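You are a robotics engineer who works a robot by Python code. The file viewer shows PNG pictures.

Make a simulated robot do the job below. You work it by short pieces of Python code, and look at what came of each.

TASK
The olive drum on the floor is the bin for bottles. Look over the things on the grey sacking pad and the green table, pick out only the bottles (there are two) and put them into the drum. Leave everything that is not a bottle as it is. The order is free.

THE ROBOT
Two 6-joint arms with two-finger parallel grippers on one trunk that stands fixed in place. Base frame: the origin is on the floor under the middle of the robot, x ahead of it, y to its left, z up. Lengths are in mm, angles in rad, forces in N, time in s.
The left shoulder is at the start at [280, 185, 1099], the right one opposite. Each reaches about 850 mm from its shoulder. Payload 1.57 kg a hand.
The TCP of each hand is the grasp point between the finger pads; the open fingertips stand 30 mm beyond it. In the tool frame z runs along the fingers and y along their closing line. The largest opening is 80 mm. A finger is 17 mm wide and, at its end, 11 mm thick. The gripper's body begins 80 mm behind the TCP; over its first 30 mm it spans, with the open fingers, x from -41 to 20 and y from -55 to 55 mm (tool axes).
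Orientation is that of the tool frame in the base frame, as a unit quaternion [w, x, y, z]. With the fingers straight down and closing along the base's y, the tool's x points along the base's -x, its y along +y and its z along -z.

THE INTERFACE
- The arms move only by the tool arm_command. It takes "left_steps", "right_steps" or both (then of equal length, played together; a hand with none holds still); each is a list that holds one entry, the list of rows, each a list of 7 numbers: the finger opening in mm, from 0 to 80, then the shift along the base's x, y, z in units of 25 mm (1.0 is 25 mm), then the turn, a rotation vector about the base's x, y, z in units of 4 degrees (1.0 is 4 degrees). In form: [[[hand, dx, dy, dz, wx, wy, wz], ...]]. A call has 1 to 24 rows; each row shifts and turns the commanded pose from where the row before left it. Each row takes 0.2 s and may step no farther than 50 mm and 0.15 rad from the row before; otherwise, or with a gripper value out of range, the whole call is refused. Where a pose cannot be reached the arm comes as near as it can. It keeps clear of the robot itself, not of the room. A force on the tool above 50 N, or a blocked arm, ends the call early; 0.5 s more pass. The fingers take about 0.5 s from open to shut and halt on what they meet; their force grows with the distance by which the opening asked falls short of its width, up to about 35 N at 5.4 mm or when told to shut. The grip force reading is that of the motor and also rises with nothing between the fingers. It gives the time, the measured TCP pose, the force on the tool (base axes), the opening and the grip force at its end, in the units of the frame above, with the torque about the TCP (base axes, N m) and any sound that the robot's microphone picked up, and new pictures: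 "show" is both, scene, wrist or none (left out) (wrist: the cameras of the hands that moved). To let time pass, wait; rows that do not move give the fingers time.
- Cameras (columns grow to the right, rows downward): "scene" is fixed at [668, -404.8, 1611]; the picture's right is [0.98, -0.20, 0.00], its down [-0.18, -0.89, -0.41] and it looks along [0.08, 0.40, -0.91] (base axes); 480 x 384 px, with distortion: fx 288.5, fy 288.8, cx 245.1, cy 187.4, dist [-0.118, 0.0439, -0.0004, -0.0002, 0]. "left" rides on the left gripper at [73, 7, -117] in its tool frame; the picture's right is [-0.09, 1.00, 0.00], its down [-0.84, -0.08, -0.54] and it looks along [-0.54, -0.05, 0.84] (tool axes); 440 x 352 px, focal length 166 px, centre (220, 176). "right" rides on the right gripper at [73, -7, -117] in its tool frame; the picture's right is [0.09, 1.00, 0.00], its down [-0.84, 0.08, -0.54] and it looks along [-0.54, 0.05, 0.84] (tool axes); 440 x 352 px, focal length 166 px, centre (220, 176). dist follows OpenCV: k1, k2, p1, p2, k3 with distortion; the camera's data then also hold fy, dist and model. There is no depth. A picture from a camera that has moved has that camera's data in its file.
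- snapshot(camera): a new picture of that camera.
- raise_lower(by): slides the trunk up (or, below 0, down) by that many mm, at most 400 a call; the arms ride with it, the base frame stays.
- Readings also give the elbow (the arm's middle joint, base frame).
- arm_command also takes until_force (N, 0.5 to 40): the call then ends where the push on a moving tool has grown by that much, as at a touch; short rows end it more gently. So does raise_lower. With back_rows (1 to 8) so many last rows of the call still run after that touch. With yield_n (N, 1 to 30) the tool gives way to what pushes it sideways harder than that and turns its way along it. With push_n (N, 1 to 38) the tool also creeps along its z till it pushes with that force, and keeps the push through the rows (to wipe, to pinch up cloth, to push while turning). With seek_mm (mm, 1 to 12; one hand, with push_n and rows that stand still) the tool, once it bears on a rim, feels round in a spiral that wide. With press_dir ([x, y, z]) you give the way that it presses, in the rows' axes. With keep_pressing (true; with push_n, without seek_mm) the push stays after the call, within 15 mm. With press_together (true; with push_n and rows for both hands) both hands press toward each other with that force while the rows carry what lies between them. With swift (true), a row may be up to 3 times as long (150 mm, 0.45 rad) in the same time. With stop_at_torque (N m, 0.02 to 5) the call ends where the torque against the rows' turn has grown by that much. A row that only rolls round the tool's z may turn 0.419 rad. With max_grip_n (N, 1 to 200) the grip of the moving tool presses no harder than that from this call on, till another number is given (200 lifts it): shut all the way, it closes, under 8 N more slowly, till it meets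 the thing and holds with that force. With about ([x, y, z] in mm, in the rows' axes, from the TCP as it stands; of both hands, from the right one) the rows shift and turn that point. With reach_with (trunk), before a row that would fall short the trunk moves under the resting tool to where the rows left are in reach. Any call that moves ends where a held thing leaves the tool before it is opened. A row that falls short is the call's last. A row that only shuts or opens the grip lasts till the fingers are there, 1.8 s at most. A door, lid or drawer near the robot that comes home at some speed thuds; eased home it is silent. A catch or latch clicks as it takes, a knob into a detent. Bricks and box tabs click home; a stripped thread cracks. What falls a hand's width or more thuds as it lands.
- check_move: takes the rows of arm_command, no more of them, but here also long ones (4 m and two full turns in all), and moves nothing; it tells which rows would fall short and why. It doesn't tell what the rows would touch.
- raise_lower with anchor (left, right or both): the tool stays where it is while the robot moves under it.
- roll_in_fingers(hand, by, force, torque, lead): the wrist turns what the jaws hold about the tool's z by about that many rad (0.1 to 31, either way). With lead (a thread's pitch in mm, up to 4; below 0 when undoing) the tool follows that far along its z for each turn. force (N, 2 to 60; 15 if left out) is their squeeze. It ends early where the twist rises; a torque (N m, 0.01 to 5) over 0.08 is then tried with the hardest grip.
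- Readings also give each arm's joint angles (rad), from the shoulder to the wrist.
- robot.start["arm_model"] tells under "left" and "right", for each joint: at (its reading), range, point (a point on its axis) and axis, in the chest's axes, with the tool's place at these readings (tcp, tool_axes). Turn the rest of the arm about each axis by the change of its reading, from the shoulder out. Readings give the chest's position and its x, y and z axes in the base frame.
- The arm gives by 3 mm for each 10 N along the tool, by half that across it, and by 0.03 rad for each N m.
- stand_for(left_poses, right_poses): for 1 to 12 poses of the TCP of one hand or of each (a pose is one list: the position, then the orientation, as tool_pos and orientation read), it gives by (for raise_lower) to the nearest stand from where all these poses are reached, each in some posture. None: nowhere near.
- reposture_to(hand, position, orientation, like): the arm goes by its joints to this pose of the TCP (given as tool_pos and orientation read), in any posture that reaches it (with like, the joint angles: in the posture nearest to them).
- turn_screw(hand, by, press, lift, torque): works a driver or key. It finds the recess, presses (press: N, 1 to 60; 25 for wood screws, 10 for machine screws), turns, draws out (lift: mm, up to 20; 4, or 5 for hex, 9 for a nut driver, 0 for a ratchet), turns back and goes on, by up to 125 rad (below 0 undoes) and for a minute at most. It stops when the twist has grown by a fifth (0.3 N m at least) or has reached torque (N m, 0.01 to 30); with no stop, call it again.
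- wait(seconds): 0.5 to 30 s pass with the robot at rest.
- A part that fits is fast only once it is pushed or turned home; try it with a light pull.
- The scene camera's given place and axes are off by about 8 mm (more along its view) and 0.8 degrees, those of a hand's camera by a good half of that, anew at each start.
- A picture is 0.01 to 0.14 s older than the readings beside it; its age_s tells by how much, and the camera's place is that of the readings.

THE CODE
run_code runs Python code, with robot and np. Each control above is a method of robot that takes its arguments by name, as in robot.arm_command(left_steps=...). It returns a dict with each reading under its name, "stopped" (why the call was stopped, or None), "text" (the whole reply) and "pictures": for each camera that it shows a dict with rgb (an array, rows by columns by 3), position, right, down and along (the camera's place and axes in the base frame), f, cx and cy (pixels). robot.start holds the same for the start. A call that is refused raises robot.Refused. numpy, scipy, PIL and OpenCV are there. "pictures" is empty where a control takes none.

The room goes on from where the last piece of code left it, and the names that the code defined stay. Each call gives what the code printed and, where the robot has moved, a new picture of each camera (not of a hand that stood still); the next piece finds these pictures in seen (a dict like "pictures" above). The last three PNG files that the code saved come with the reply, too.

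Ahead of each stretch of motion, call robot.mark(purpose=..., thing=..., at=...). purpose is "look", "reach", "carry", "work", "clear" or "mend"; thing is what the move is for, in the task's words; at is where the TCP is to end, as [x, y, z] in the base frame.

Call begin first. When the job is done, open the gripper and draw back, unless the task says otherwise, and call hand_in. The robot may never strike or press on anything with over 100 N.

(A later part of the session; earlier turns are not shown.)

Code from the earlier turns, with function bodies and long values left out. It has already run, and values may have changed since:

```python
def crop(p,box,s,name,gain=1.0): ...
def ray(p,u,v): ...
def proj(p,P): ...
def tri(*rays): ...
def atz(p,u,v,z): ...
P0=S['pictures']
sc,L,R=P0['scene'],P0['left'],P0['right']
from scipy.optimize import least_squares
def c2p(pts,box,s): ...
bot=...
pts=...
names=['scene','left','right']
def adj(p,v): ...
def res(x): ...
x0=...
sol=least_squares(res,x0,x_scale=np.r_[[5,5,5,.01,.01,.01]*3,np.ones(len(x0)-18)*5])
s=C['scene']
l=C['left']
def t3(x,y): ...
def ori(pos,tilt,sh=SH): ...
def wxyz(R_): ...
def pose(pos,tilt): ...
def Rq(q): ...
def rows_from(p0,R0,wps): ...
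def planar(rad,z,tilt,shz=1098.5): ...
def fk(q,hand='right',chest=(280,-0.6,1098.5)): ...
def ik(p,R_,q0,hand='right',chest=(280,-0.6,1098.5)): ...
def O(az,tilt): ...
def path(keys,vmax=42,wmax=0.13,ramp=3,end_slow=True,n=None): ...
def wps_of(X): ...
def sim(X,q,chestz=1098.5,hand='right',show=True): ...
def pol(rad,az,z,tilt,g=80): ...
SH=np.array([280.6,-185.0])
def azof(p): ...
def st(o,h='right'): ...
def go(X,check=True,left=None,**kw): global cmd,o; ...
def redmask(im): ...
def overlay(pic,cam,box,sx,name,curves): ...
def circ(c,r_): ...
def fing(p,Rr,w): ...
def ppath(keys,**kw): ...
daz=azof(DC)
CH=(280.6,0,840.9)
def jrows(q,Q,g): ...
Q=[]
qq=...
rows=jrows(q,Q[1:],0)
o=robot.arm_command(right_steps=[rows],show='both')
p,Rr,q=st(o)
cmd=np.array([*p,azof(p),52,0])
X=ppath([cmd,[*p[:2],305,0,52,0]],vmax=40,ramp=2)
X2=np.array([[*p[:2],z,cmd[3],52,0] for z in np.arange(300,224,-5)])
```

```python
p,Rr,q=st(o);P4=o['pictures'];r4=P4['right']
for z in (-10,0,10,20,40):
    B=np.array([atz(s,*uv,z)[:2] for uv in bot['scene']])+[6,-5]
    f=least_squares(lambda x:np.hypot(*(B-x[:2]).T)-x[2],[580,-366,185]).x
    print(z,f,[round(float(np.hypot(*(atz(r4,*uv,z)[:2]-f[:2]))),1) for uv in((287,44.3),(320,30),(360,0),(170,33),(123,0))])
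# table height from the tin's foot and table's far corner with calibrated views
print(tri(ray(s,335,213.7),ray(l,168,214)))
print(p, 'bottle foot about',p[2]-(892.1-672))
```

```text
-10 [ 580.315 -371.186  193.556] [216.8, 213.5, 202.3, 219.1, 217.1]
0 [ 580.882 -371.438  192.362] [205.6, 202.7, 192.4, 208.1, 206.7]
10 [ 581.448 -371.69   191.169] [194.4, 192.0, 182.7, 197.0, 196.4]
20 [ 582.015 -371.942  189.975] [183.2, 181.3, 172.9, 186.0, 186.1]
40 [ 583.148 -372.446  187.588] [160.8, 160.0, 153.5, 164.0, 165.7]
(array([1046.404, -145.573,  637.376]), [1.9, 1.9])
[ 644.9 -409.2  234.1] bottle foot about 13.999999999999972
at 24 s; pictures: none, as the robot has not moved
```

```python
cmd=np.array([*p,azof(p),52,0]);a_=cmd[3]
X=np.vstack([[*p,a_,52,64],[*p,a_,52,64],ppath([[*p,a_,52,64],[p[0],p[1],310,a_,52,64],pol(424,a_,500,46,64)],vmax=42,ramp=3)])
print(X)
robot.mark(purpose='clear',thing='black motor oil bottle',at=[float(v) for v in X[-1,:3]])
go(X,show='both');print(o['text'])
crop(o['pictures']['scene'],(120,230,300,380),6,'a.png',1.8)
```

```text
[[ 644.9   -409.2    234.1    -31.609   52.      64.   ]
 [ 644.9   -409.2    234.1    -31.609   52.      64.   ]
 [ 644.9   -409.2    241.487  -31.609   52.      64.   ]
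 [ 644.9   -409.2    261.187  -31.609   52.      64.   ]
 [ 644.9   -409.2    293.199  -31.609   52.      64.   ]
 [ 644.855 -409.172  330.136  -31.609   51.915   64.   ]
 [ 644.553 -408.987  367.071  -31.609   51.351   64.   ]
 [ 644.003 -408.648  404.003  -31.609   50.32    64.   ]
 [ 643.244 -408.181  440.929  -31.609   48.898   64.   ]
 [ 642.449 -407.691  472.927  -31.609   47.409   64.   ]
 [ 641.908 -407.358  492.617  -31.609   46.396   64.   ]
 [ 641.696 -407.228  500.     -31.609   46.      64.   ]]
{'stopped': None, 't': 26.6, 'right_tool_pos': [641.5, -405.7, 497.9], 'right_orientation': [0.375, 0.246, 0.887, -0.107], 'right_wrist_force': [0.5, 0.0, 0.6], 'right_wrist_torque': [-0.02, -0.01, -0.02], 'right_gripper_width': 64.4, 'right_gripper_force': 0.0, 'right_joint angles': [0.548, 1.148, 0.0, 2.297, 0.002, -1.105, -0.007], 'right_elbow': [549.2, -346.5, 944.9], "right joints allow a turn about the tool's z of": [2.967, -2.967], 'chest position': [280.5, -0.0, 840.9]}
t: 26.6
left_tool_pos: [594.6, 130.5, 1055.2]
left_orientation: [0.001, -0.001, 1.0, 0.0]
left_wrist_force: [-0.4, -0.2, 0.4]
left_wrist_torque: [0.01, -0.03, 0.03]
left_gripper_width: 80.1
left_gripper_force: 0.1
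left_joint angles: [-0.171, 0.04, 0.0, 1.257, 0.0, 1.845, 0.171]
left_elbow: [328.5, 176.7, 1168.2]
right_tool_pos: [641.5, -405.7, 497.9]
right_orientation: [0.375, 0.246, 0.887, -0.107]
right_wrist_force: [0.5, 0.0, 0.6]
right_wrist_torque: [-0.02, -0.01, -0.02]
right_gripper_width: 64.4
right_gripper_force: 0.0
right_joint angles: [0.548, 1.148, 0.0, 2.297, 0.002, -1.105, -0.007]
right_elbow: [549.2, -346.5, 944.9]
right joints allow a turn about the tool's z of: [2.967, -2.967]
trunk travel left (down, up): [-436.0, 554.0]
chest position: [280.5, -0.0, 840.9]
chest axes: [[1.0, 0.0, 0.0], [0.0, 1.0, 0.0], [0.0, 0.0, 1.0]]
at 27 s; pictures: scene, right, a.png
```

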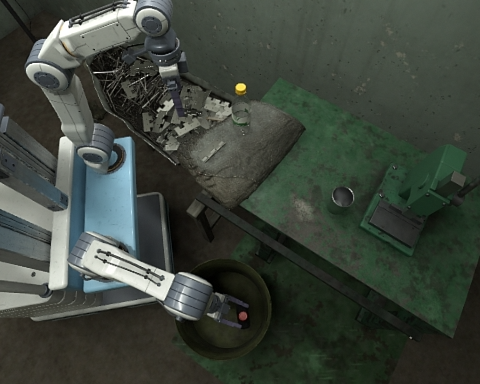

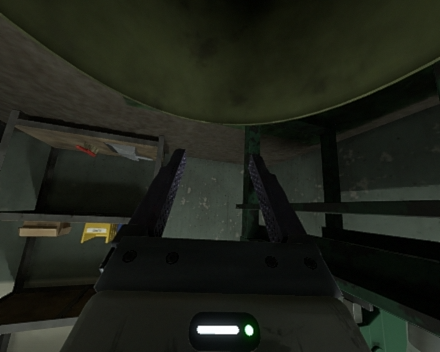

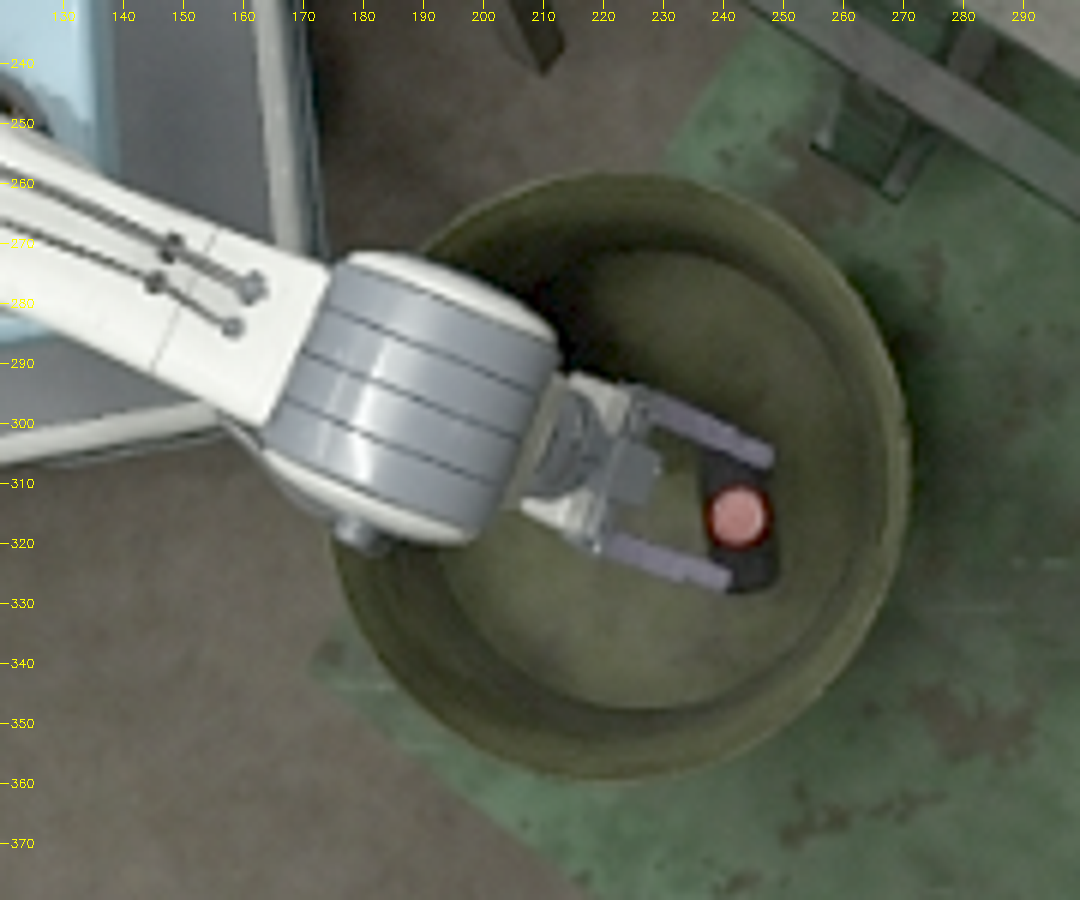

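```python
known=[((1021,16,894),(331.3,139.2)),((660.6,-419,442),(242.9,315.3)),((732.6,-391.3,881),(268,299.3)),((661.1,-419.2,236.5),(243.1,315))]
def res2(x):
    cs=adj(P0['scene'],x[:6])
    return np.r_[res(x),np.concatenate([(proj(cs,P)[0]-uv)/0.6 for P,uv in known]),(x[22]-12)/5]
sol2=least_squares(res2,sol.x,x_scale=np.r_[[5,5,5,.01,.01,.01]*3,np.ones(len(x0)-18)*5])
print(sol2.cost,sol2.x[:18].reshape(3,6),sol2.x[18:24])
for j,k in enumerate(pts):print(k,sol2.x[24+3*j:27+3*j])
C2={n:adj(P0[n],sol2.x[i*6:i*6+6]) for i,n in enumerate(names)};s2=C2['scene']
Y=sol2.x[24:27];print('dia',18.3*((Y-L['position'])@L['along'])/166, np.linalg.norm(atz(s2,234.6,86.5,Y[2])-atz(s2,246,86.5,Y[2])))
p,Rr,q=st(o)
capC=Y+[0,0,-10];azC=azof(capC);zt=O(azC,35).apply([0,0,1]);G=capC-6*zt;PG=G-75*zt
def plan(n=24,k=0):
    return ppath([cmd,pol(412,-31,680,37,64),pol(420,-22,860+k,35,64),pol(480,8,1005,35,64),[*PG,azC,35,64]],vmax=48,wmax=0.14,ramp=2,n=n)
X=plan();sim(X,q,840.9)
print(np.linalg.norm(np.diff(X[:,:3],axis=0),axis=1).max(),np.abs(np.diff(X[:,3])).max())
pl,Rl,ql=st(o,'left')
XL=path([[*pl,0,0,80],[560,300,1055,20,0,80],[470,430,1055,45,0,80]],n=12)
XL=np.vstack([XL,[XL[-1]]*12]);lrows=rows_from(pl,O(0,0),wps_of(XL))
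sim(XL[11:12],ql,840.9,'left')
for d in (-2,-1,-0.5,-0.25,0,0.25,0.5,1,2):
    XX=X.copy();XX[:,3]+=d
    print(d,robot.check_move(right_steps=[rows_from(cmd[:3],O(*cmd[3:5]),wps_of(XX))],left_steps=[lrows])['text'][:150])
```

```text
17.468782386967337 [[ 2.619 -5.179 11.643 -0.008  0.     0.007]
 [ 2.299  4.39  -0.69   0.009 -0.006  0.003]
 [ 0.491  0.288  0.938  0.005 -0.003 -0.   ]] [ 583.997 -370.903  377.151  197.989   14.901  191.716]
ycap [774.793 199.728 967.864]
label [774.099 199.95  860.312]
hinge [707.482 149.715 752.728]
tin [1050.636 -126.676  762.944]
tcorner [1006.828  508.315  661.788]
matc [ 272.573 -480.498    9.138]
spot [ 555.884 -425.72     9.455]
dia 33.498866105691675 34.03359015824626
[ 640. -407.  513.  -32.   45.   64.] [ 0.55  1.09  2.32  0.   -1.06  0.  ] dq 0.06 err 0.0 elb [ 542. -346.  962.] wr [ 504. -323.  671.]
[ 637. -406.  547.  -32.   43.   64.] [ 0.55  0.95  2.39  0.   -0.94  0.  ] dq 0.14 err 0.0 elb [ 524. -336. 1005.] wr [ 507. -326.  712.]
[ 635. -404.  590.  -32.   40.   64.] [ 0.55  0.76  2.44  0.   -0.76  0.  ] dq 0.18 err 0.0 elb [ 495. -318. 1054.] wr [ 511. -328.  761.]
[ 634. -401.  633.  -31.   38.   64.] [ 0.55  0.58  2.46  0.   -0.57 -0.  ] dq 0.19 err 0.0 elb [ 460. -295. 1096.] wr [ 515. -328.  809.]
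[ 634. -398.  676.  -31.   37.   64.] [ 0.54  0.42  2.46  0.01 -0.38 -0.  ] dq 0.19 err 0.0 elb [ 422. -271. 1127.] wr [ 517. -328.  855.]
[ 636. -392.  718.  -30.   36.   64.] [ 0.52  0.27  2.43  0.01 -0.2  -0.01] dq 0.18 err 0.0 elb [ 386. -247. 1148.] wr [ 521. -325.  899.]
[ 643. -382.  759.  -29.   36.   64.] [ 0.5   0.15  2.38  0.12 -0.01 -0.11] dq 0.18 err 0.0 elb [ 355. -226. 1160.] wr [ 527. -319.  942.]
[ 652. -370.  799.  -26.   35.   64.] [ 0.46  0.06  2.31 -0.01  0.16  0.01] dq 0.17 err 0.0 elb [ 330. -210. 1167.] wr [ 535. -312.  983.]
[ 663. -354.  838.  -24.   35.   64.] [ 0.41 -0.    2.22 -0.01  0.31  0.01] dq 0.15 err 0.0 elb [ 312. -200. 1170.] wr [ 545. -302. 1022.]
[ 675. -333.  873.  -21.   35.   64.] [ 0.36 -0.04  2.13 -0.    0.44  0.01] dq 0.13 err 0.0 elb [ 300. -193. 1171.] wr [ 554. -288. 1058.]
[ 690. -307.  904.  -17.   35.   64.] [ 0.29 -0.06  2.03 -0.    0.55  0.  ] dq 0.11 err 0.0 elb [ 296. -190. 1171.] wr [ 566. -270. 1088.]
[ 706. -277.  930.  -12.   35.   64.] [ 0.21 -0.05  1.94 -0.    0.64  0.  ] dq 0.1 err 0.0 elb [ 298. -190. 1171.] wr [ 580. -250. 1114.]
[ 722. -245.  953.   -8.   35.   64.] [ 0.13 -0.03  1.84 -0.    0.73  0.  ] dq 0.1 err 0.0 elb [ 305. -189. 1171.] wr [ 594. -228. 1138.]
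[ 736. -210.  974.   -3.   35.   64.] [ 0.05 -0.    1.73 -0.    0.8   0.  ] dq 0.1 err 0.0 elb [ 315. -187. 1170.] wr [ 608. -203. 1158.]
[ 748. -172.  991.    2.   35.   64.] [-0.03  0.03  1.64 -0.    0.86  0.  ] dq 0.1 err 0.0 elb [ 326. -184. 1168.] wr [ 619. -176. 1175.]
[ 755. -132. 1003.    6.   35.   64.] [-0.11  0.06  1.56 -0.    0.91  0.  ] dq 0.08 err 0.0 elb [ 336. -179. 1167.] wr [ 627. -146. 1187.]
[ 756.  -89. 1009.   11.   35.   64.] [-0.2   0.09  1.51 -0.    0.93  0.  ] dq 0.09 err 0.0 elb [ 343. -173. 1165.] wr [ 629. -115. 1193.]
[ 756.  -47. 1013.   16.   35.   64.] [-0.28  0.12  1.45 -0.    0.96  0.  ] dq 0.08 err 0.0 elb [ 352. -165. 1163.] wr [ 632.  -83. 1198.]
[ 755.   -4. 1017.   21.   35.   64.] [-0.37  0.16  1.38 -0.    0.98  0.  ] dq 0.08 err 0.0 elb [ 363. -154. 1159.] wr [ 634.  -50. 1201.]
[ 753.   39. 1020.   25.   35.   64.] [-0.44  0.22  1.3  -0.    1.01  0.  ] dq 0.08 err 0.0 elb [ 375. -141. 1154.] wr [ 636.  -16. 1204.]
[ 750.   82. 1022.   30.   35.   64.] [-0.52  0.28  1.21 -0.    1.04  0.  ] dq 0.09 err 0.0 elb [ 387. -124. 1148.] wr [ 637.   18. 1207.]
[ 745.  124. 1024.   34.   35.   64.] [-0.59  0.35  1.11  0.    1.08  0.  ] dq 0.11 err 0.0 elb [ 400. -105. 1138.] wr [ 638.   53. 1208.]
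[ 740.  158. 1024.   37.   35.   64.] [-0.64  0.41  1.01  0.    1.11  0.  ] dq 0.1 err 0.0 elb [ 410.  -88. 1129.] wr [ 637.   81. 1208.]
[ 738.  171. 1024.   38.   35.   64.] [-0.66  0.43  0.97  0.    1.13  0.  ] dq 0.04 err 0.0 elb [ 414.  -81. 1124.] wr [ 636.   92. 1208.]
42.96023165855557 4.992850758271956
[ 470.  430. 1055.   45.    0.   80.] [ 0.91  0.01  1.3   0.    1.84 -0.13] dq 1.08 err 0.0 elb [ 304.  215. 1169.] wr [ 470.  430. 1280.]
-2 right hand would fall short: row 8, 9, 10, 11, 12 (row 8: the arm can't take that pose from this posture; short by 41.0 mm and 0.035 rad; the last pos
-1 right hand would fall short: row 8, 9, 10, 11, 12, 13, 14 (row 8: the arm can't take that pose from this posture; short by 41.0 mm and 0.035 rad; the 
-0.5 every row is in reach
-0.25 every row is in reach
0 every row is in reach
0.25 every row is in reach
0.5 every row is in reach
1 right hand would fall short: row 8, 9, 10, 11 (row 8: the arm can't take that pose from this posture; short by 41.0 mm and 0.035 rad; the last pose is
2 right hand would fall short: row 8, 9, 10, 11, 12, 13, 15, 16, 18, 19, 20, 21, 22, 23, 24 (row 8: the arm can't take that pose from this posture; shor
at 27 s; pictures: scene
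```

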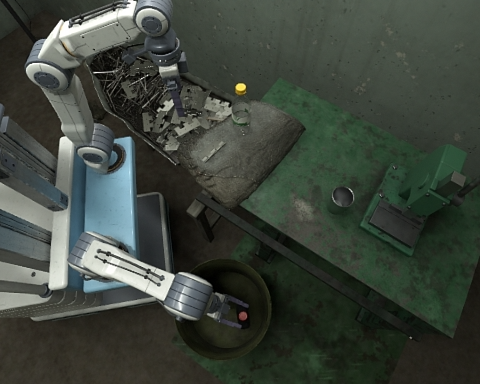

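```python
def q6s(X):return np.array([planar(np.hypot(*(x[:2]-SH)),x[2],x[4],840.9)['q'][2] for x in X])
def probe(X,ds=(-2,-1.5,-1,-0.7,-0.4,0,0.4,0.7,1,1.5,2)):
    out=[]
    for d in ds:
        XX=X.copy();XX[:,3]+=d
        if 'every row' in robot.check_move(right_steps=[rows_from(cmd[:3],O(*cmd[3:5]),wps_of(XX))])['text']:out.append(d)
    return out
cands={}
for n,ramp in((24,3),(24,2.5),(23,2),(22,2),(23,1.6)):
    X=ppath([cmd,pol(412,-31,680,37,64),pol(420,-22,860,35,64),pol(480,8,1005,35,64),[*PG,azC,35,64]],vmax=48,wmax=0.14,ramp=ramp,n=n)
    cands[n,ramp]=X
    print(n,ramp,np.linalg.norm(np.diff(X[:,:3],axis=0),axis=1).max().round(1),q6s(X)[4:9],probe(X[:12]))
```

```text
24 3 45.0 [-0.44 -0.25 -0.06  0.13  0.29] [-0.4, 0, 0.4, 0.7]
24 2.5 43.8 [-0.41 -0.22 -0.03  0.14  0.3 ] [-0.4, 0, 0.4]
23 2 45.0 [-0.35 -0.15  0.04  0.21  0.37] [-0.4, 0, 0.4, 0.7]
22 2 47.2 [-0.31 -0.1   0.09  0.27  0.42] [-0.4, 0, 0.4]
23 1.6 43.8 [-0.31 -0.13  0.06  0.23  0.37] [-0.4, 0, 0.4, 0.7]
at 27 s; pictures: scene
```

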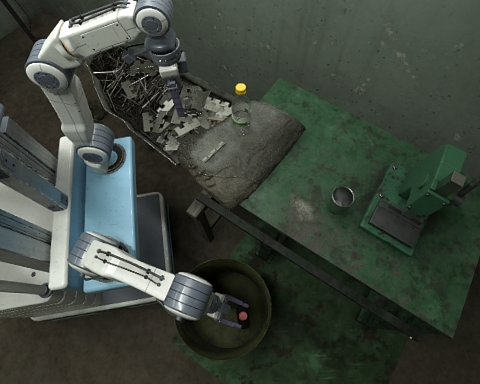

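```python
X=cands[24,3].copy();X[:,3]+=0.17
sim(X[:10],q,840.9)
XL=path([[*pl,0,0,80],[540,340,1055,0,0,80]],n=10)
XL=np.vstack([XL,[XL[-1]]*14]);lrows=rows_from(pl,O(0,0),wps_of(XL))
robot.mark(purpose='reach',thing='clear bottle with the yellow cap',at=[float(v) for v in G])
go(X,left=lrows,show='both');print(o['text'],cmd)
crop(o['pictures']['right'],(150,10,300,180),6,'a.png',1.2)
crop(o['pictures']['scene'],(180,30,290,150),8,'b.png',1.3)
```

```text
[ 641. -407.  509.  -32.   45.   64.] [ 0.55  1.11  2.32 -0.   -1.07 -0.  ] dq 0.04 err 0.0 elb [ 544. -348.  957.] wr [ 504. -323.  667.]
[ 638. -407.  533.  -32.   44.   64.] [ 0.55  1.01  2.36 -0.   -0.99 -0.  ] dq 0.1 err 0.0 elb [ 532. -342.  987.] wr [ 505. -325.  695.]
[ 636. -405.  572.  -32.   41.   64.] [ 0.55  0.84  2.42 -0.   -0.84 -0.  ] dq 0.17 err 0.0 elb [ 508. -327. 1034.] wr [ 509. -327.  740.]
[ 634. -403.  617.  -31.   39.   64.] [ 0.55  0.65  2.45 -0.   -0.64  0.  ] dq 0.2 err 0.0 elb [ 474. -304. 1081.] wr [ 513. -329.  791.]
[ 634. -399.  661.  -31.   37.   64.] [ 0.54  0.47  2.46 -0.   -0.44  0.  ] dq 0.2 err 0.0 elb [ 435. -279. 1118.] wr [ 517. -328.  840.]
[ 635. -394.  706.  -30.   37.   64.] [ 0.53  0.31  2.44 -0.   -0.25  0.  ] dq 0.19 err 0.0 elb [ 396. -254. 1143.] wr [ 519. -326.  887.]
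[ 641. -385.  750.  -29.   36.   64.] [ 0.51  0.18  2.39 -0.01 -0.06  0.01] dq 0.19 err 0.0 elb [ 361. -231. 1158.] wr [ 525. -321.  932.]
[ 650. -373.  792.  -27.   35.   64.] [ 0.47  0.08  2.32  0.01  0.12 -0.01] dq 0.18 err 0.0 elb [ 334. -213. 1166.] wr [ 533. -314.  975.]
[ 661. -357.  832.  -24.   35.   64.] [ 0.42  0.01  2.23  0.    0.29 -0.  ] dq 0.17 err 0.0 elb [ 314. -201. 1169.] wr [ 543. -304. 1017.]
[ 674. -336.  870.  -21.   35.   64.] [ 0.36 -0.04  2.14  0.    0.43 -0.  ] dq 0.14 err 0.0 elb [ 301. -194. 1171.] wr [ 553. -290. 1054.]
{'stopped': None, 't': 31.8, 'right_tool_pos': [736.5, 174.2, 1021.8], 'right_orientation': [0.28, -0.316, 0.901, 0.099], 'right_wrist_force': [0.3, -0.7, 0.0], 'right_wrist_torque': [-0.02, -0.04, -0.02], 'right_gripper_width': 64.4, 'right_gripper_force': 0.1, 'right_joint angles': [-0.663, 0.44, 0.0, 0.96, 0.007, 1.136, -0.012], 'right_elbow': [414.9, -78.4, 1120.7], "right joints allow a turn about the tool's z of": [2.967, -2.967], 'chest position': [280.5, -0.0, 840.9]}
t: 31.8
left_tool_pos: [540.5, 340.4, 1054.7]
left_orientation: [0.001, -0.001, 1.0, 0.0]
left_wrist_force: [1.2, 0.5, -1.2]
left_wrist_torque: [0.01, 0.02, 0.02]
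left_gripper_width: 80.1
left_gripper_force: 0.1
left_joint angles: [0.539, -0.014, 0.0, 1.323, 0.0, 1.833, -0.538]
left_elbow: [303.4, 201.0, 1167.8]
right_tool_pos: [736.5, 174.2, 1021.8]
right_orientation: [0.28, -0.316, 0.901, 0.099]
right_wrist_force: [0.3, -0.7, 0.0]
right_wrist_torque: [-0.02, -0.04, -0.02]
right_gripper_width: 64.4
right_gripper_force: 0.1
right_joint angles: [-0.663, 0.44, 0.0, 0.96, 0.007, 1.136, -0.012]
right_elbow: [414.9, -78.4, 1120.7]
left joints allow a turn about the tool's z of: [2.443, -3.491]
right joints allow a turn about the tool's z of: [2.967, -2.967]
trunk travel left (down, up): [-436.0, 554.0]
chest position: [280.5, -0.0, 840.9]
chest axes: [[1.0, 0.0, -0.0001], [0.0, 1.0, 0.0], [0.0001, 0.0, 1.0]] [ 738.132  171.188 1024.216   38.071   35.      64.   ]
at 32 s; pictures: scene, right, left, a.png, b.png
```

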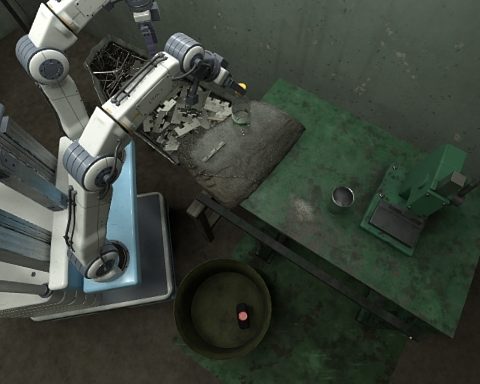

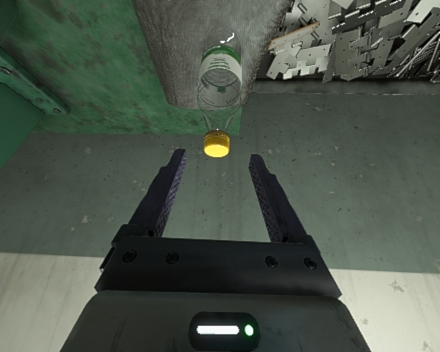

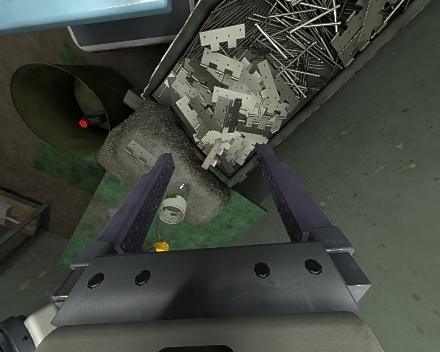

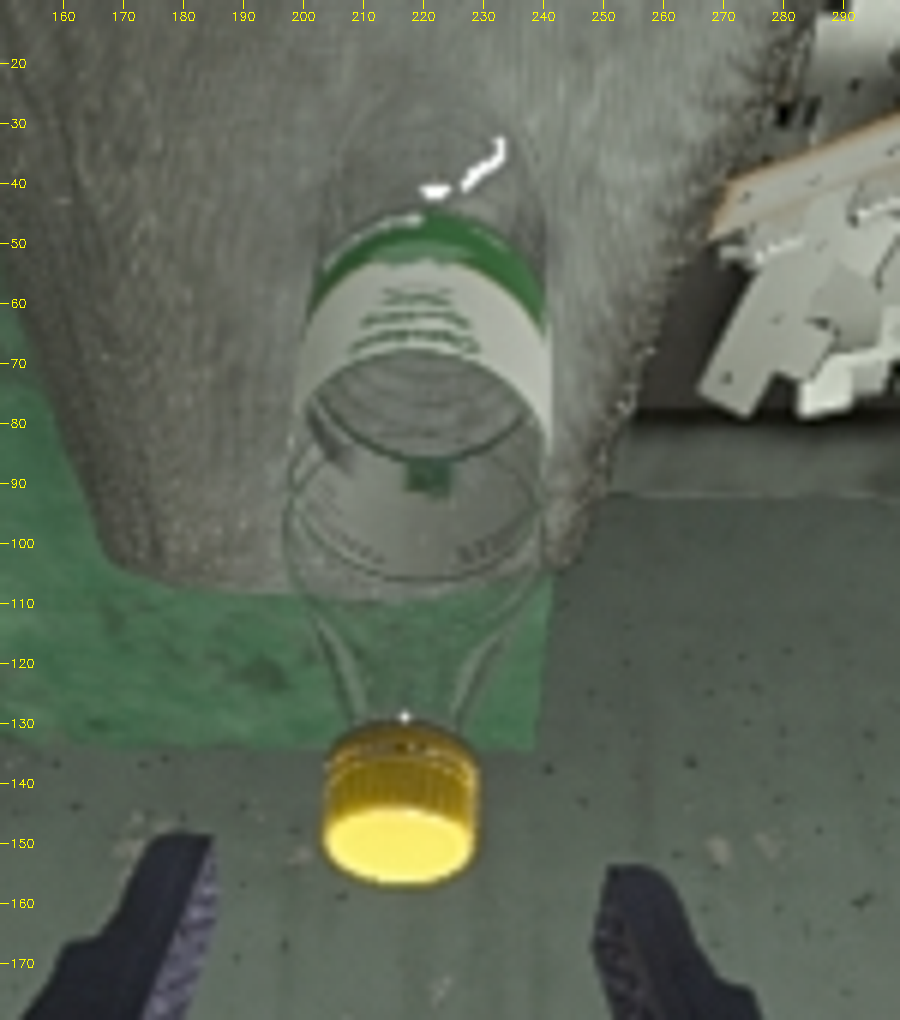

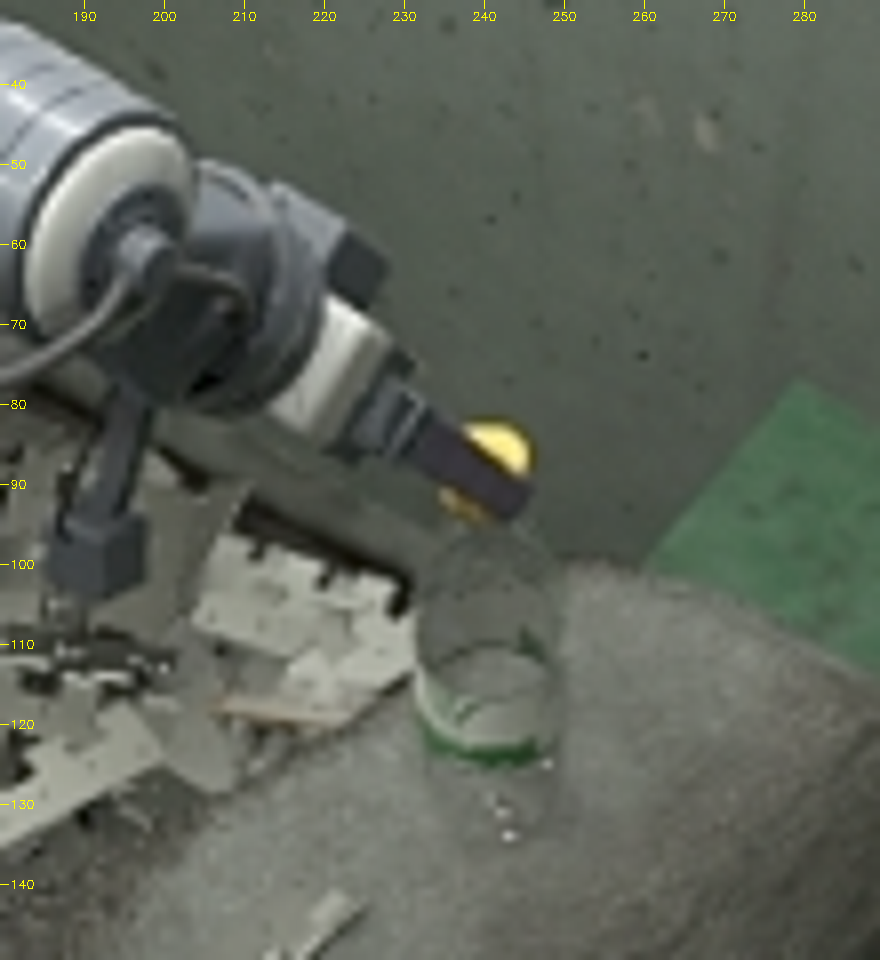

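```python
P5=o['pictures'];r5=P5['right'];l5=P5['left'];p,Rr,q=st(o)
rr=ray(r5,216+1.8,150.4)
for nm,rs in {'s2':[ray(s2,240.3,86.5)],'sc':[ray(sc,240.3,86.5)],'L':[ray(L,263.3,227.3)],'L2':[ray(C2['left'],263.3,227.3)],'all':[ray(s2,240.3,86.5),ray(C2['left'],263.3,227.3)]}.items():
    T,e=tri(rr,*rs);print(nm,T,e,'dia',25.6*((T-r5['position'])@r5['along'])/166,18.3*((T-L['position'])@L['along'])/166,Rr.inv().apply(T-p))
print('label',tri(ray(r5,219.5+1.8,87),ray(s2,240.5,109.5),ray(C2['left'],253,190.7),ray(C2['right'],400,233.5),ray(l5,171,214)))
overlay(r5,r5,(180,100,260,170),10,'a.png',[(circ(T,16.5),(255,0,0)),(circ(T-[0,0,20],16.5),(255,0,0))]+fing(p,Rr,64.4))
overlay(l5,l5,(135,175,205,260),10,'b.png',[(circ(T,16.5),(255,0,0)),(circ(T-[0,0,20],16.5),(255,0,0)),(circ([T[0],T[1],860],30),(255,0,0)),(circ([T[0],T[1],752],28),(255,0,0))])
overlay(P5['scene'],s2,(215,60,270,145),10,'c.png',[(circ(T,16.5),(255,0,0)),(circ([T[0],T[1],752],28),(255,0,0))]+fing(p,Rr,64.4))
```

```text
s2 [774.653 200.779 970.687] [2.3, 2.3] dia 31.006382057123556 33.22308458505847 [-9.221 -3.169 68.407]
sc [775.222 202.156 970.875] [1.2, 1.2] dia 31.185881337969324 33.231866787765526 [-10.401  -2.449  68.993]
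L [755.928 188.522 983.076] [3.1, 3.1] dia 27.12020517126378 31.0295193185686 [ 2.102 -1.017 45.571]
L2 [767.854 197.746 975.43 ] [1.6, 1.6] dia 29.71491521052681 32.39618403762442 [-5.977 -1.281 60.418]
all [774.073 200.15  970.246] [3.0, 1.7, 1.7] dia 30.911536588135498 33.23295764387919 [-8.275 -3.298 68.29 ]
label (array([771.446, 196.905, 864.583]), [4.8, 2.3, 2.1, 2.6, 5.6])
at 32 s; pictures: a.png, b.png, c.png
```

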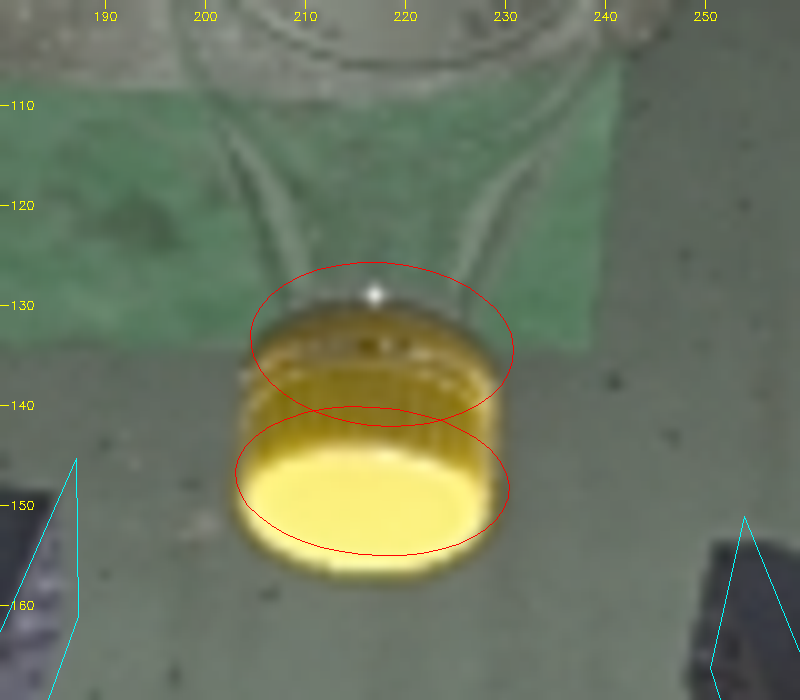

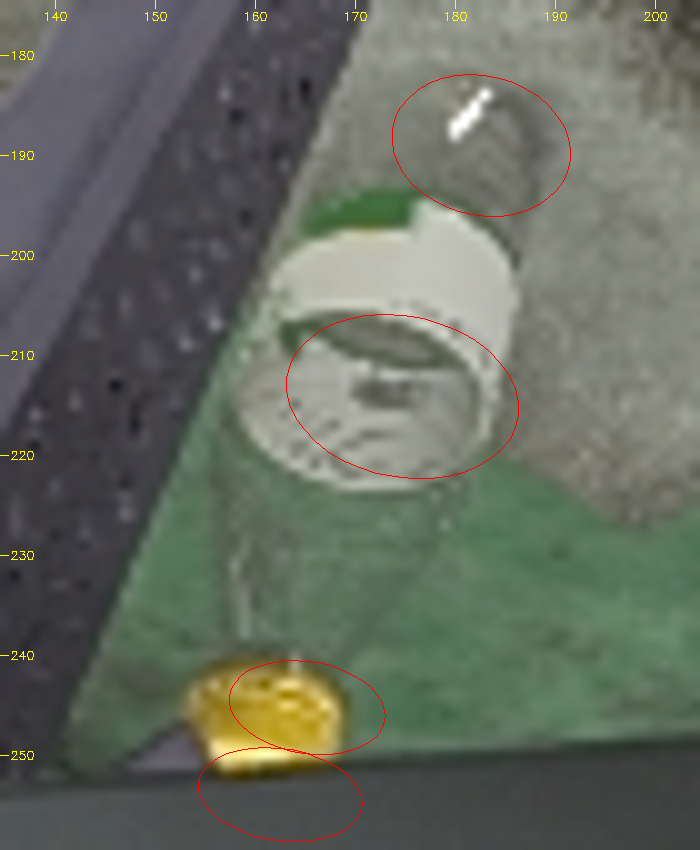

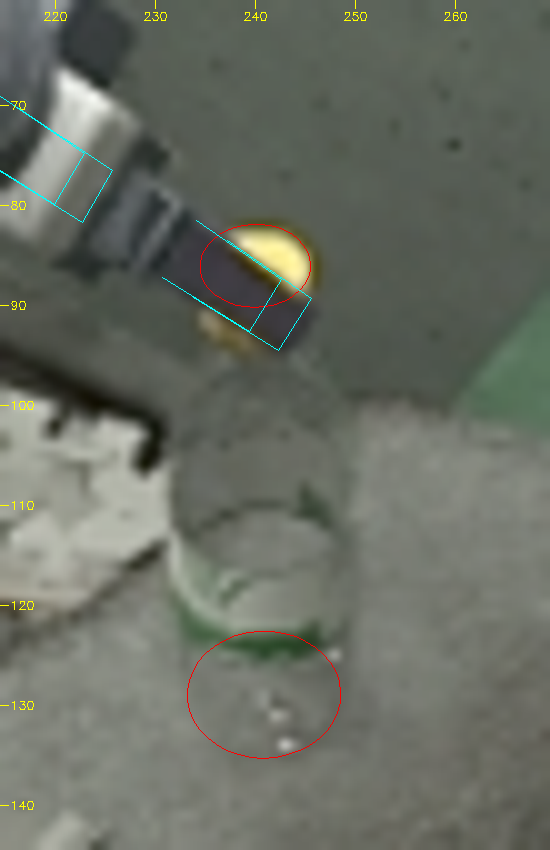

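```python
cmd[:3]=p
capC=np.array([775.5,203,960.]);azC=azof(capC);zt=O(azC,35).apply([0,0,1]);G=capC-6*zt
print(Rr.inv().apply(G-p))
X=path([cmd,[*G,cmd[3],35,58]],vmax=25,ramp=2)
X=np.vstack([X,[*G,cmd[3],35,58],[*G,cmd[3],35,0]])
robot.mark(purpose='reach',thing='clear bottle with the yellow cap',at=[float(v) for v in G])
go(X,show='both')
p,Rr,q=st(o);P6=o['pictures']
cv_=fing(p,Rr,o['right_gripper_width'])+[(circ(capC+[0,0,10],16),(255,0,0)),(circ(capC-[0,0,10],16),(255,0,0))]
overlay(P6['right'],P6['right'],(160,90,280,220),7,'a.png',cv_)
overlay(P6['scene'],s2,(215,60,270,145),10,'b.png',cv_)
```

```text
[-4.799 -1.937 72.373]
{'stopped': None, 't': 33.6, 'right_tool_pos': [774.9, 201.0, 966.8], 'right_orientation': [0.284, -0.316, 0.9, 0.097], 'right_wrist_force': [-0.1, -0.3, 0.6], 'right_mean force': [0.17, 0.05, -0.08], 'right_wrist_torque': [-0.03, 0.02, 0.0], 'right_gripper_width': 30.9, 'right_gripper_force': 35.1, 'right_joint angles': [-0.66, 0.583, 0.0, 0.922, 0.003, 1.026, -0.016], 'right_elbow': [444.0, -55.2, 1094.7], "right joints allow a turn about the tool's z of": [2.967, -2.967], 'chest position': [280.6, -0.0, 840.9]}
at 34 s; pictures: scene, right, a.png, b.png
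```

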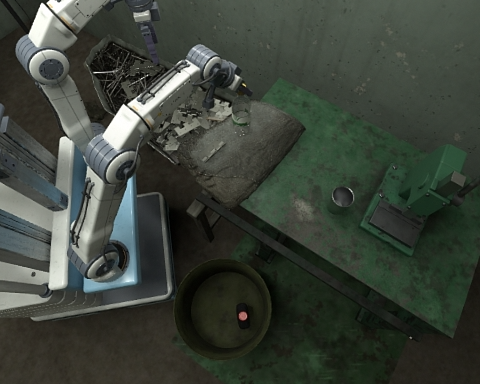

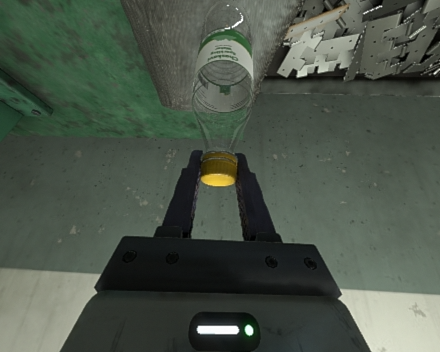

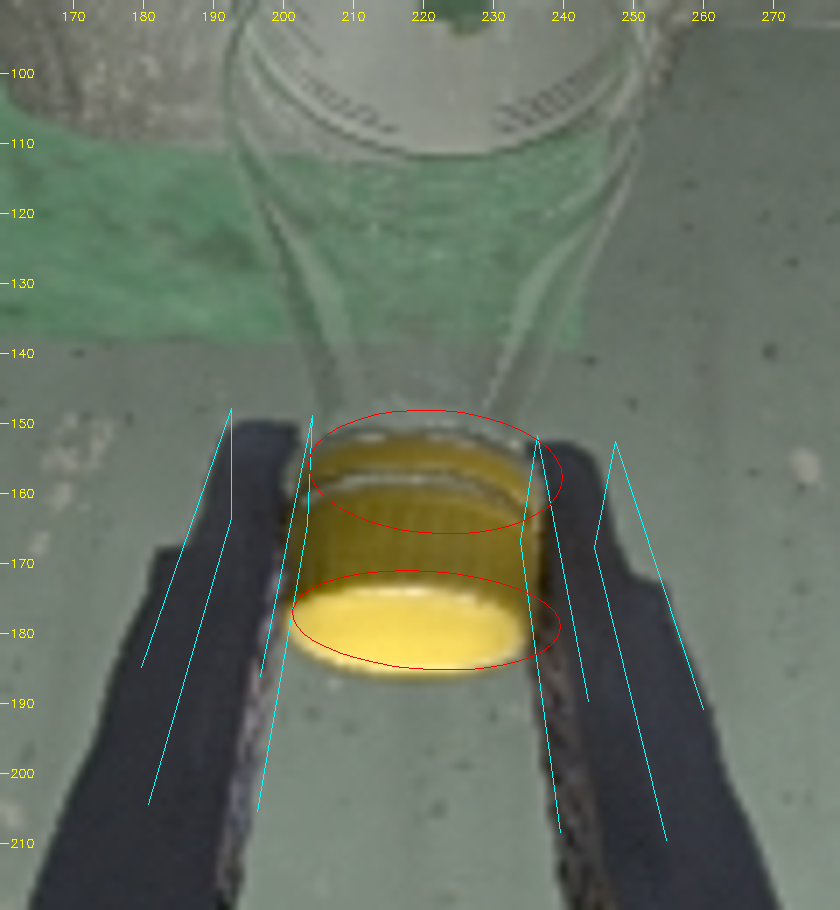

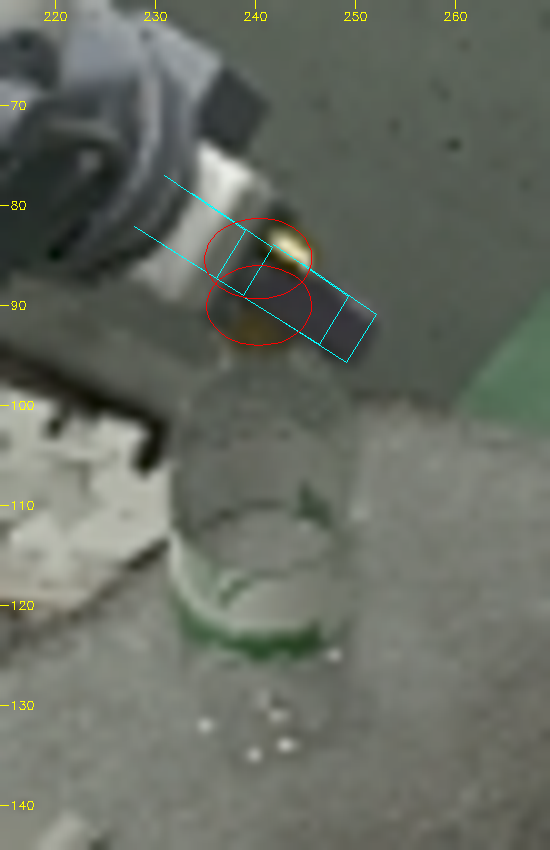

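```python
rad=np.hypot(*(cmd[:2]-SH));a_=azof(cmd);z=cmd[2]
# put the tracked pose on the measured one
zt=Rr.apply([0,0,1]);yt=Rr.apply([0,1,0]);print('meas az',azof(p),'tool az',np.degrees(np.arctan2(-yt[0],yt[1])),np.degrees(np.arctan2(zt[1],zt[0])),'tilt',np.degrees(np.arccos(-zt[2])),cmd,a_)
def planC(n,ramp):
    return ppath([cmd,pol(rad-8,a_-0.3,z+48,35,0),[752,-50,1025,0,35,0],[700,-260,980,0,35,0],pol(418,-26,850,35,0),pol(408,-35,690,35,0)],vmax=46,wmax=0.14,ramp=ramp,n=n)
for n,ramp in((24,4),(23,3),(24,3)):
    X=planC(n,ramp)
    print(n,ramp,np.linalg.norm(np.diff(X[:,:3],axis=0),axis=1).max().round(1),q6s(X)[-7:],probe(X,ds=(-1,-0.8,-0.6,-0.4,-0.2,0,0.2,0.4,0.6,0.8,1)))
sim(X,q,840.9)
```

```text
meas az 37.98635880767363 tool az 38.60536306951002 38.20430646927745 tilt 34.929641757024704 [772.792 200.877 964.915  38.071  35.      0.   ] 38.096331358506745
24 4 43.9 [ 0.38  0.23  0.08 -0.06 -0.17 -0.24 -0.27] [-1, -0.8, -0.6, -0.4, -0.2, 0, 0.2]
23 3 43.9 [ 0.45  0.31  0.16  0.   -0.14 -0.23 -0.27] [-1, -0.8, -0.6, -0.4, -0.2, 0, 0.2]
24 3 41.8 [ 0.42  0.28  0.14 -0.01 -0.15 -0.23 -0.27] [-1, -0.8, -0.6, -0.4, -0.2, 0]
[772. 201. 973.  38.  35.   0.] [-0.67  0.58  0.91  0.    1.05  0.  ] dq 0.02 err 0.0 elb [ 445.  -56. 1097.] wr [ 671.  121. 1158.]
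[771. 198. 995.  38.  35.   0.] [-0.66  0.59  0.8   0.    1.14  0.  ] dq 0.11 err 0.0 elb [ 448.  -54. 1094.] wr [ 669.  119. 1180.]
[ 766.  177. 1017.   37.   35.    0.] [-0.64  0.54  0.81  0.    1.18  0.  ] dq 0.05 err 0.0 elb [ 440.  -66. 1104.] wr [ 662.  100. 1201.]
[ 763.  141. 1020.   34.   35.    0.] [-0.59  0.44  0.97  0.    1.12  0.  ] dq 0.16 err 0.0 elb [ 422.  -89. 1123.] wr [ 656.   69. 1205.]
[ 762.  105. 1022.   31.   35.    0.] [-0.54  0.36  1.09  0.    1.08  0.  ] dq 0.12 err 0.0 elb [ 407. -109. 1137.] wr [ 651.   38. 1206.]
[ 760.   66. 1023.   28.   35.    0.] [-0.48  0.28  1.2  -0.    1.05  0.  ] dq 0.11 err 0.0 elb [ 391. -127. 1147.] wr [ 645.    6. 1208.]
[ 758.   24. 1024.   24.   35.    0.] [-0.41  0.21  1.29 -0.    1.02  0.  ] dq 0.09 err 0.0 elb [ 375. -144. 1155.] wr [ 639.  -28. 1209.]
[ 755.  -18. 1025.   19.   35.    0.] [-0.34  0.15  1.37 -0.    1.01  0.  ] dq 0.08 err 0.0 elb [ 360. -157. 1160.] wr [ 633.  -61. 1209.]
[ 751.  -59. 1025.   15.   35.    0.] [-0.26  0.1   1.44 -0.    0.99  0.  ] dq 0.08 err 0.0 elb [ 346. -168. 1164.] wr [ 626.  -93. 1209.]
[ 744. -100. 1022.   10.   35.    0.] [-0.18  0.05  1.51 -0.    0.97  0.  ] dq 0.08 err 0.0 elb [ 331. -176. 1167.] wr [ 617. -124. 1206.]
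[ 735. -141. 1016.    6.   35.    0.] [-0.1   0.    1.59 -0.    0.94  0.  ] dq 0.08 err 0.0 elb [ 316. -182. 1170.] wr [ 607. -153. 1200.]
[ 725. -180. 1007.    1.   35.    0.] [-0.01 -0.04  1.66 -0.    0.91  0.  ] dq 0.09 err 0.0 elb [ 303. -185. 1171.] wr [ 596. -182. 1191.]
[ 713. -219.  996.   -4.   35.    0.] [ 0.08 -0.07  1.73 -0.    0.87  0.  ] dq 0.09 err 0.0 elb [ 292. -186. 1171.] wr [ 584. -209. 1180.]
[ 701. -256.  982.  -10.   35.    0.] [ 0.17 -0.09  1.8  -0.    0.82  0.  ] dq 0.09 err 0.0 elb [ 284. -186. 1172.] wr [ 574. -235. 1166.]
[ 690. -290.  960.  -14.   35.    0.] [ 0.25 -0.1   1.89 -0.    0.75  0.  ] dq 0.08 err 0.0 elb [ 281. -186. 1172.] wr [ 565. -258. 1144.]
[ 680. -317.  931.  -18.   35.    0.] [ 0.32 -0.1   1.98 -0.    0.65  0.  ] dq 0.1 err 0.0 elb [ 284. -187. 1172.] wr [ 557. -277. 1116.]
[ 671. -340.  901.  -22.   35.    0.] [ 0.37 -0.08  2.07 -0.    0.54  0.  ] dq 0.11 err 0.0 elb [ 290. -189. 1171.] wr [ 551. -292. 1085.]
[ 661. -360.  866.  -25.   35.    0.] [ 0.43 -0.04  2.15 -0.    0.42  0.01] dq 0.12 err 0.0 elb [ 300. -195. 1171.] wr [ 544. -306. 1050.]
[ 650. -378.  830.  -28.   35.    0.] [ 0.48  0.01  2.24 -0.01  0.28  0.01] dq 0.13 err 0.0 elb [ 315. -203. 1169.] wr [ 536. -318. 1014.]
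[ 640. -393.  792.  -30.   35.    0.] [ 0.52  0.08  2.31 -0.01  0.14  0.01] dq 0.14 err 0.0 elb [ 334. -216. 1166.] wr [ 528. -328.  977.]
[ 630. -406.  754.  -32.   35.    0.] [ 0.56  0.17  2.37  0.14 -0.01 -0.14] dq 0.15 err 0.0 elb [ 357. -234. 1159.] wr [ 521. -337.  938.]
[ 622. -414.  719.  -34.   35.    0.] [ 0.59  0.27  2.41  0.01 -0.15 -0.01] dq 0.14 err 0.0 elb [ 380. -252. 1149.] wr [ 515. -342.  904.]
[ 617. -418.  698.  -35.   35.    0.] [ 0.6   0.33  2.44  0.01 -0.23 -0.01] dq 0.09 err 0.0 elb [ 395. -265. 1140.] wr [ 511. -344.  882.]
[ 615. -419.  690.  -35.   35.    0.] [ 0.61  0.36  2.44  0.01 -0.27 -0.  ] dq 0.03 err 0.0 elb [ 401. -270. 1137.] wr [ 509. -345.  874.]
at 34 s; pictures: scene
```

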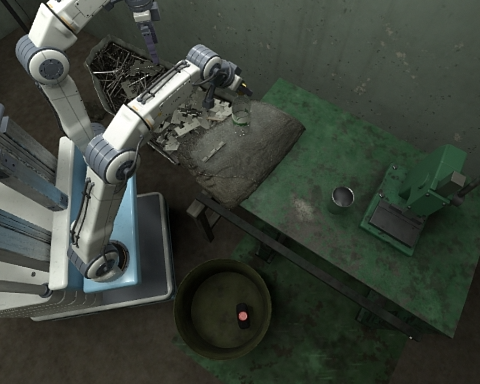

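```python
X=planC(24,4)
ok=probe(X,ds=(-1.8,-1.6,-1.4,-1.2,-1.1,-1,0.1,0.2,0.3));print(ok)
dC=-0.35
X[:,3]+=dC*np.minimum(1,np.arange(1,25)/10)
robot.mark(purpose='carry',thing='clear bottle with the yellow cap',at=[549,-466,229])
go(X,show='both');print(o['text'],cmd)
crop(o['pictures']['right'],(150,0,300,220),4,'a.png',1.2)
crop(o['pictures']['scene'],(120,230,300,380),6,'b.png',1.8)
```

```text
[-1, 0.1, 0.2]
{'stopped': None, 't': 38.9, 'right_tool_pos': [616.3, -421.9, 690.0], 'right_orientation': [0.284, 0.287, 0.911, -0.089], 'right_wrist_force': [-0.4, 0.0, 0.1], 'right_wrist_torque': [0.0, 0.0, 0.01], 'right_gripper_width': 30.9, 'right_gripper_force': 34.8, 'right_joint angles': [0.613, 0.356, 0.0, 2.431, -0.003, -0.251, 0.002], 'right_elbow': [401.8, -271.0, 1136.3], "right joints allow a turn about the tool's z of": [2.967, -2.967], 'chest position': [280.6, -0.0, 840.9]}
t: 38.9
left_tool_pos: [540.5, 340.3, 1054.7]
left_orientation: [0.001, -0.001, 1.0, 0.0]
left_wrist_force: [-0.1, 0.2, -0.4]
left_wrist_torque: [0.01, -0.03, 0.02]
left_gripper_width: 80.1
left_gripper_force: 0.0
left_joint angles: [0.539, -0.014, 0.0, 1.323, 0.0, 1.833, -0.538]
left_elbow: [303.4, 201.0, 1167.8]
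right_tool_pos: [616.3, -421.9, 690.0]
right_orientation: [0.284, 0.287, 0.911, -0.089]
right_wrist_force: [-0.4, 0.0, 0.1]
right_wrist_torque: [0.0, 0.0, 0.01]
right_gripper_width: 30.9
right_gripper_force: 34.8
right_joint angles: [0.613, 0.356, 0.0, 2.431, -0.003, -0.251, 0.002]
right_elbow: [401.8, -271.0, 1136.3]
right joints allow a turn about the tool's z of: [2.967, -2.967]
trunk travel left (down, up): [-436.0, 554.0]
chest position: [280.6, -0.0, 840.9]
chest axes: [[1.0, 0.0, -0.0001], [0.0, 1.0, 0.0], [0.0001, 0.0, 1.0]] [ 614.814 -419.019  690.     -35.35    35.       0.   ]
at 39 s; pictures: scene, right, a.png, b.png
```

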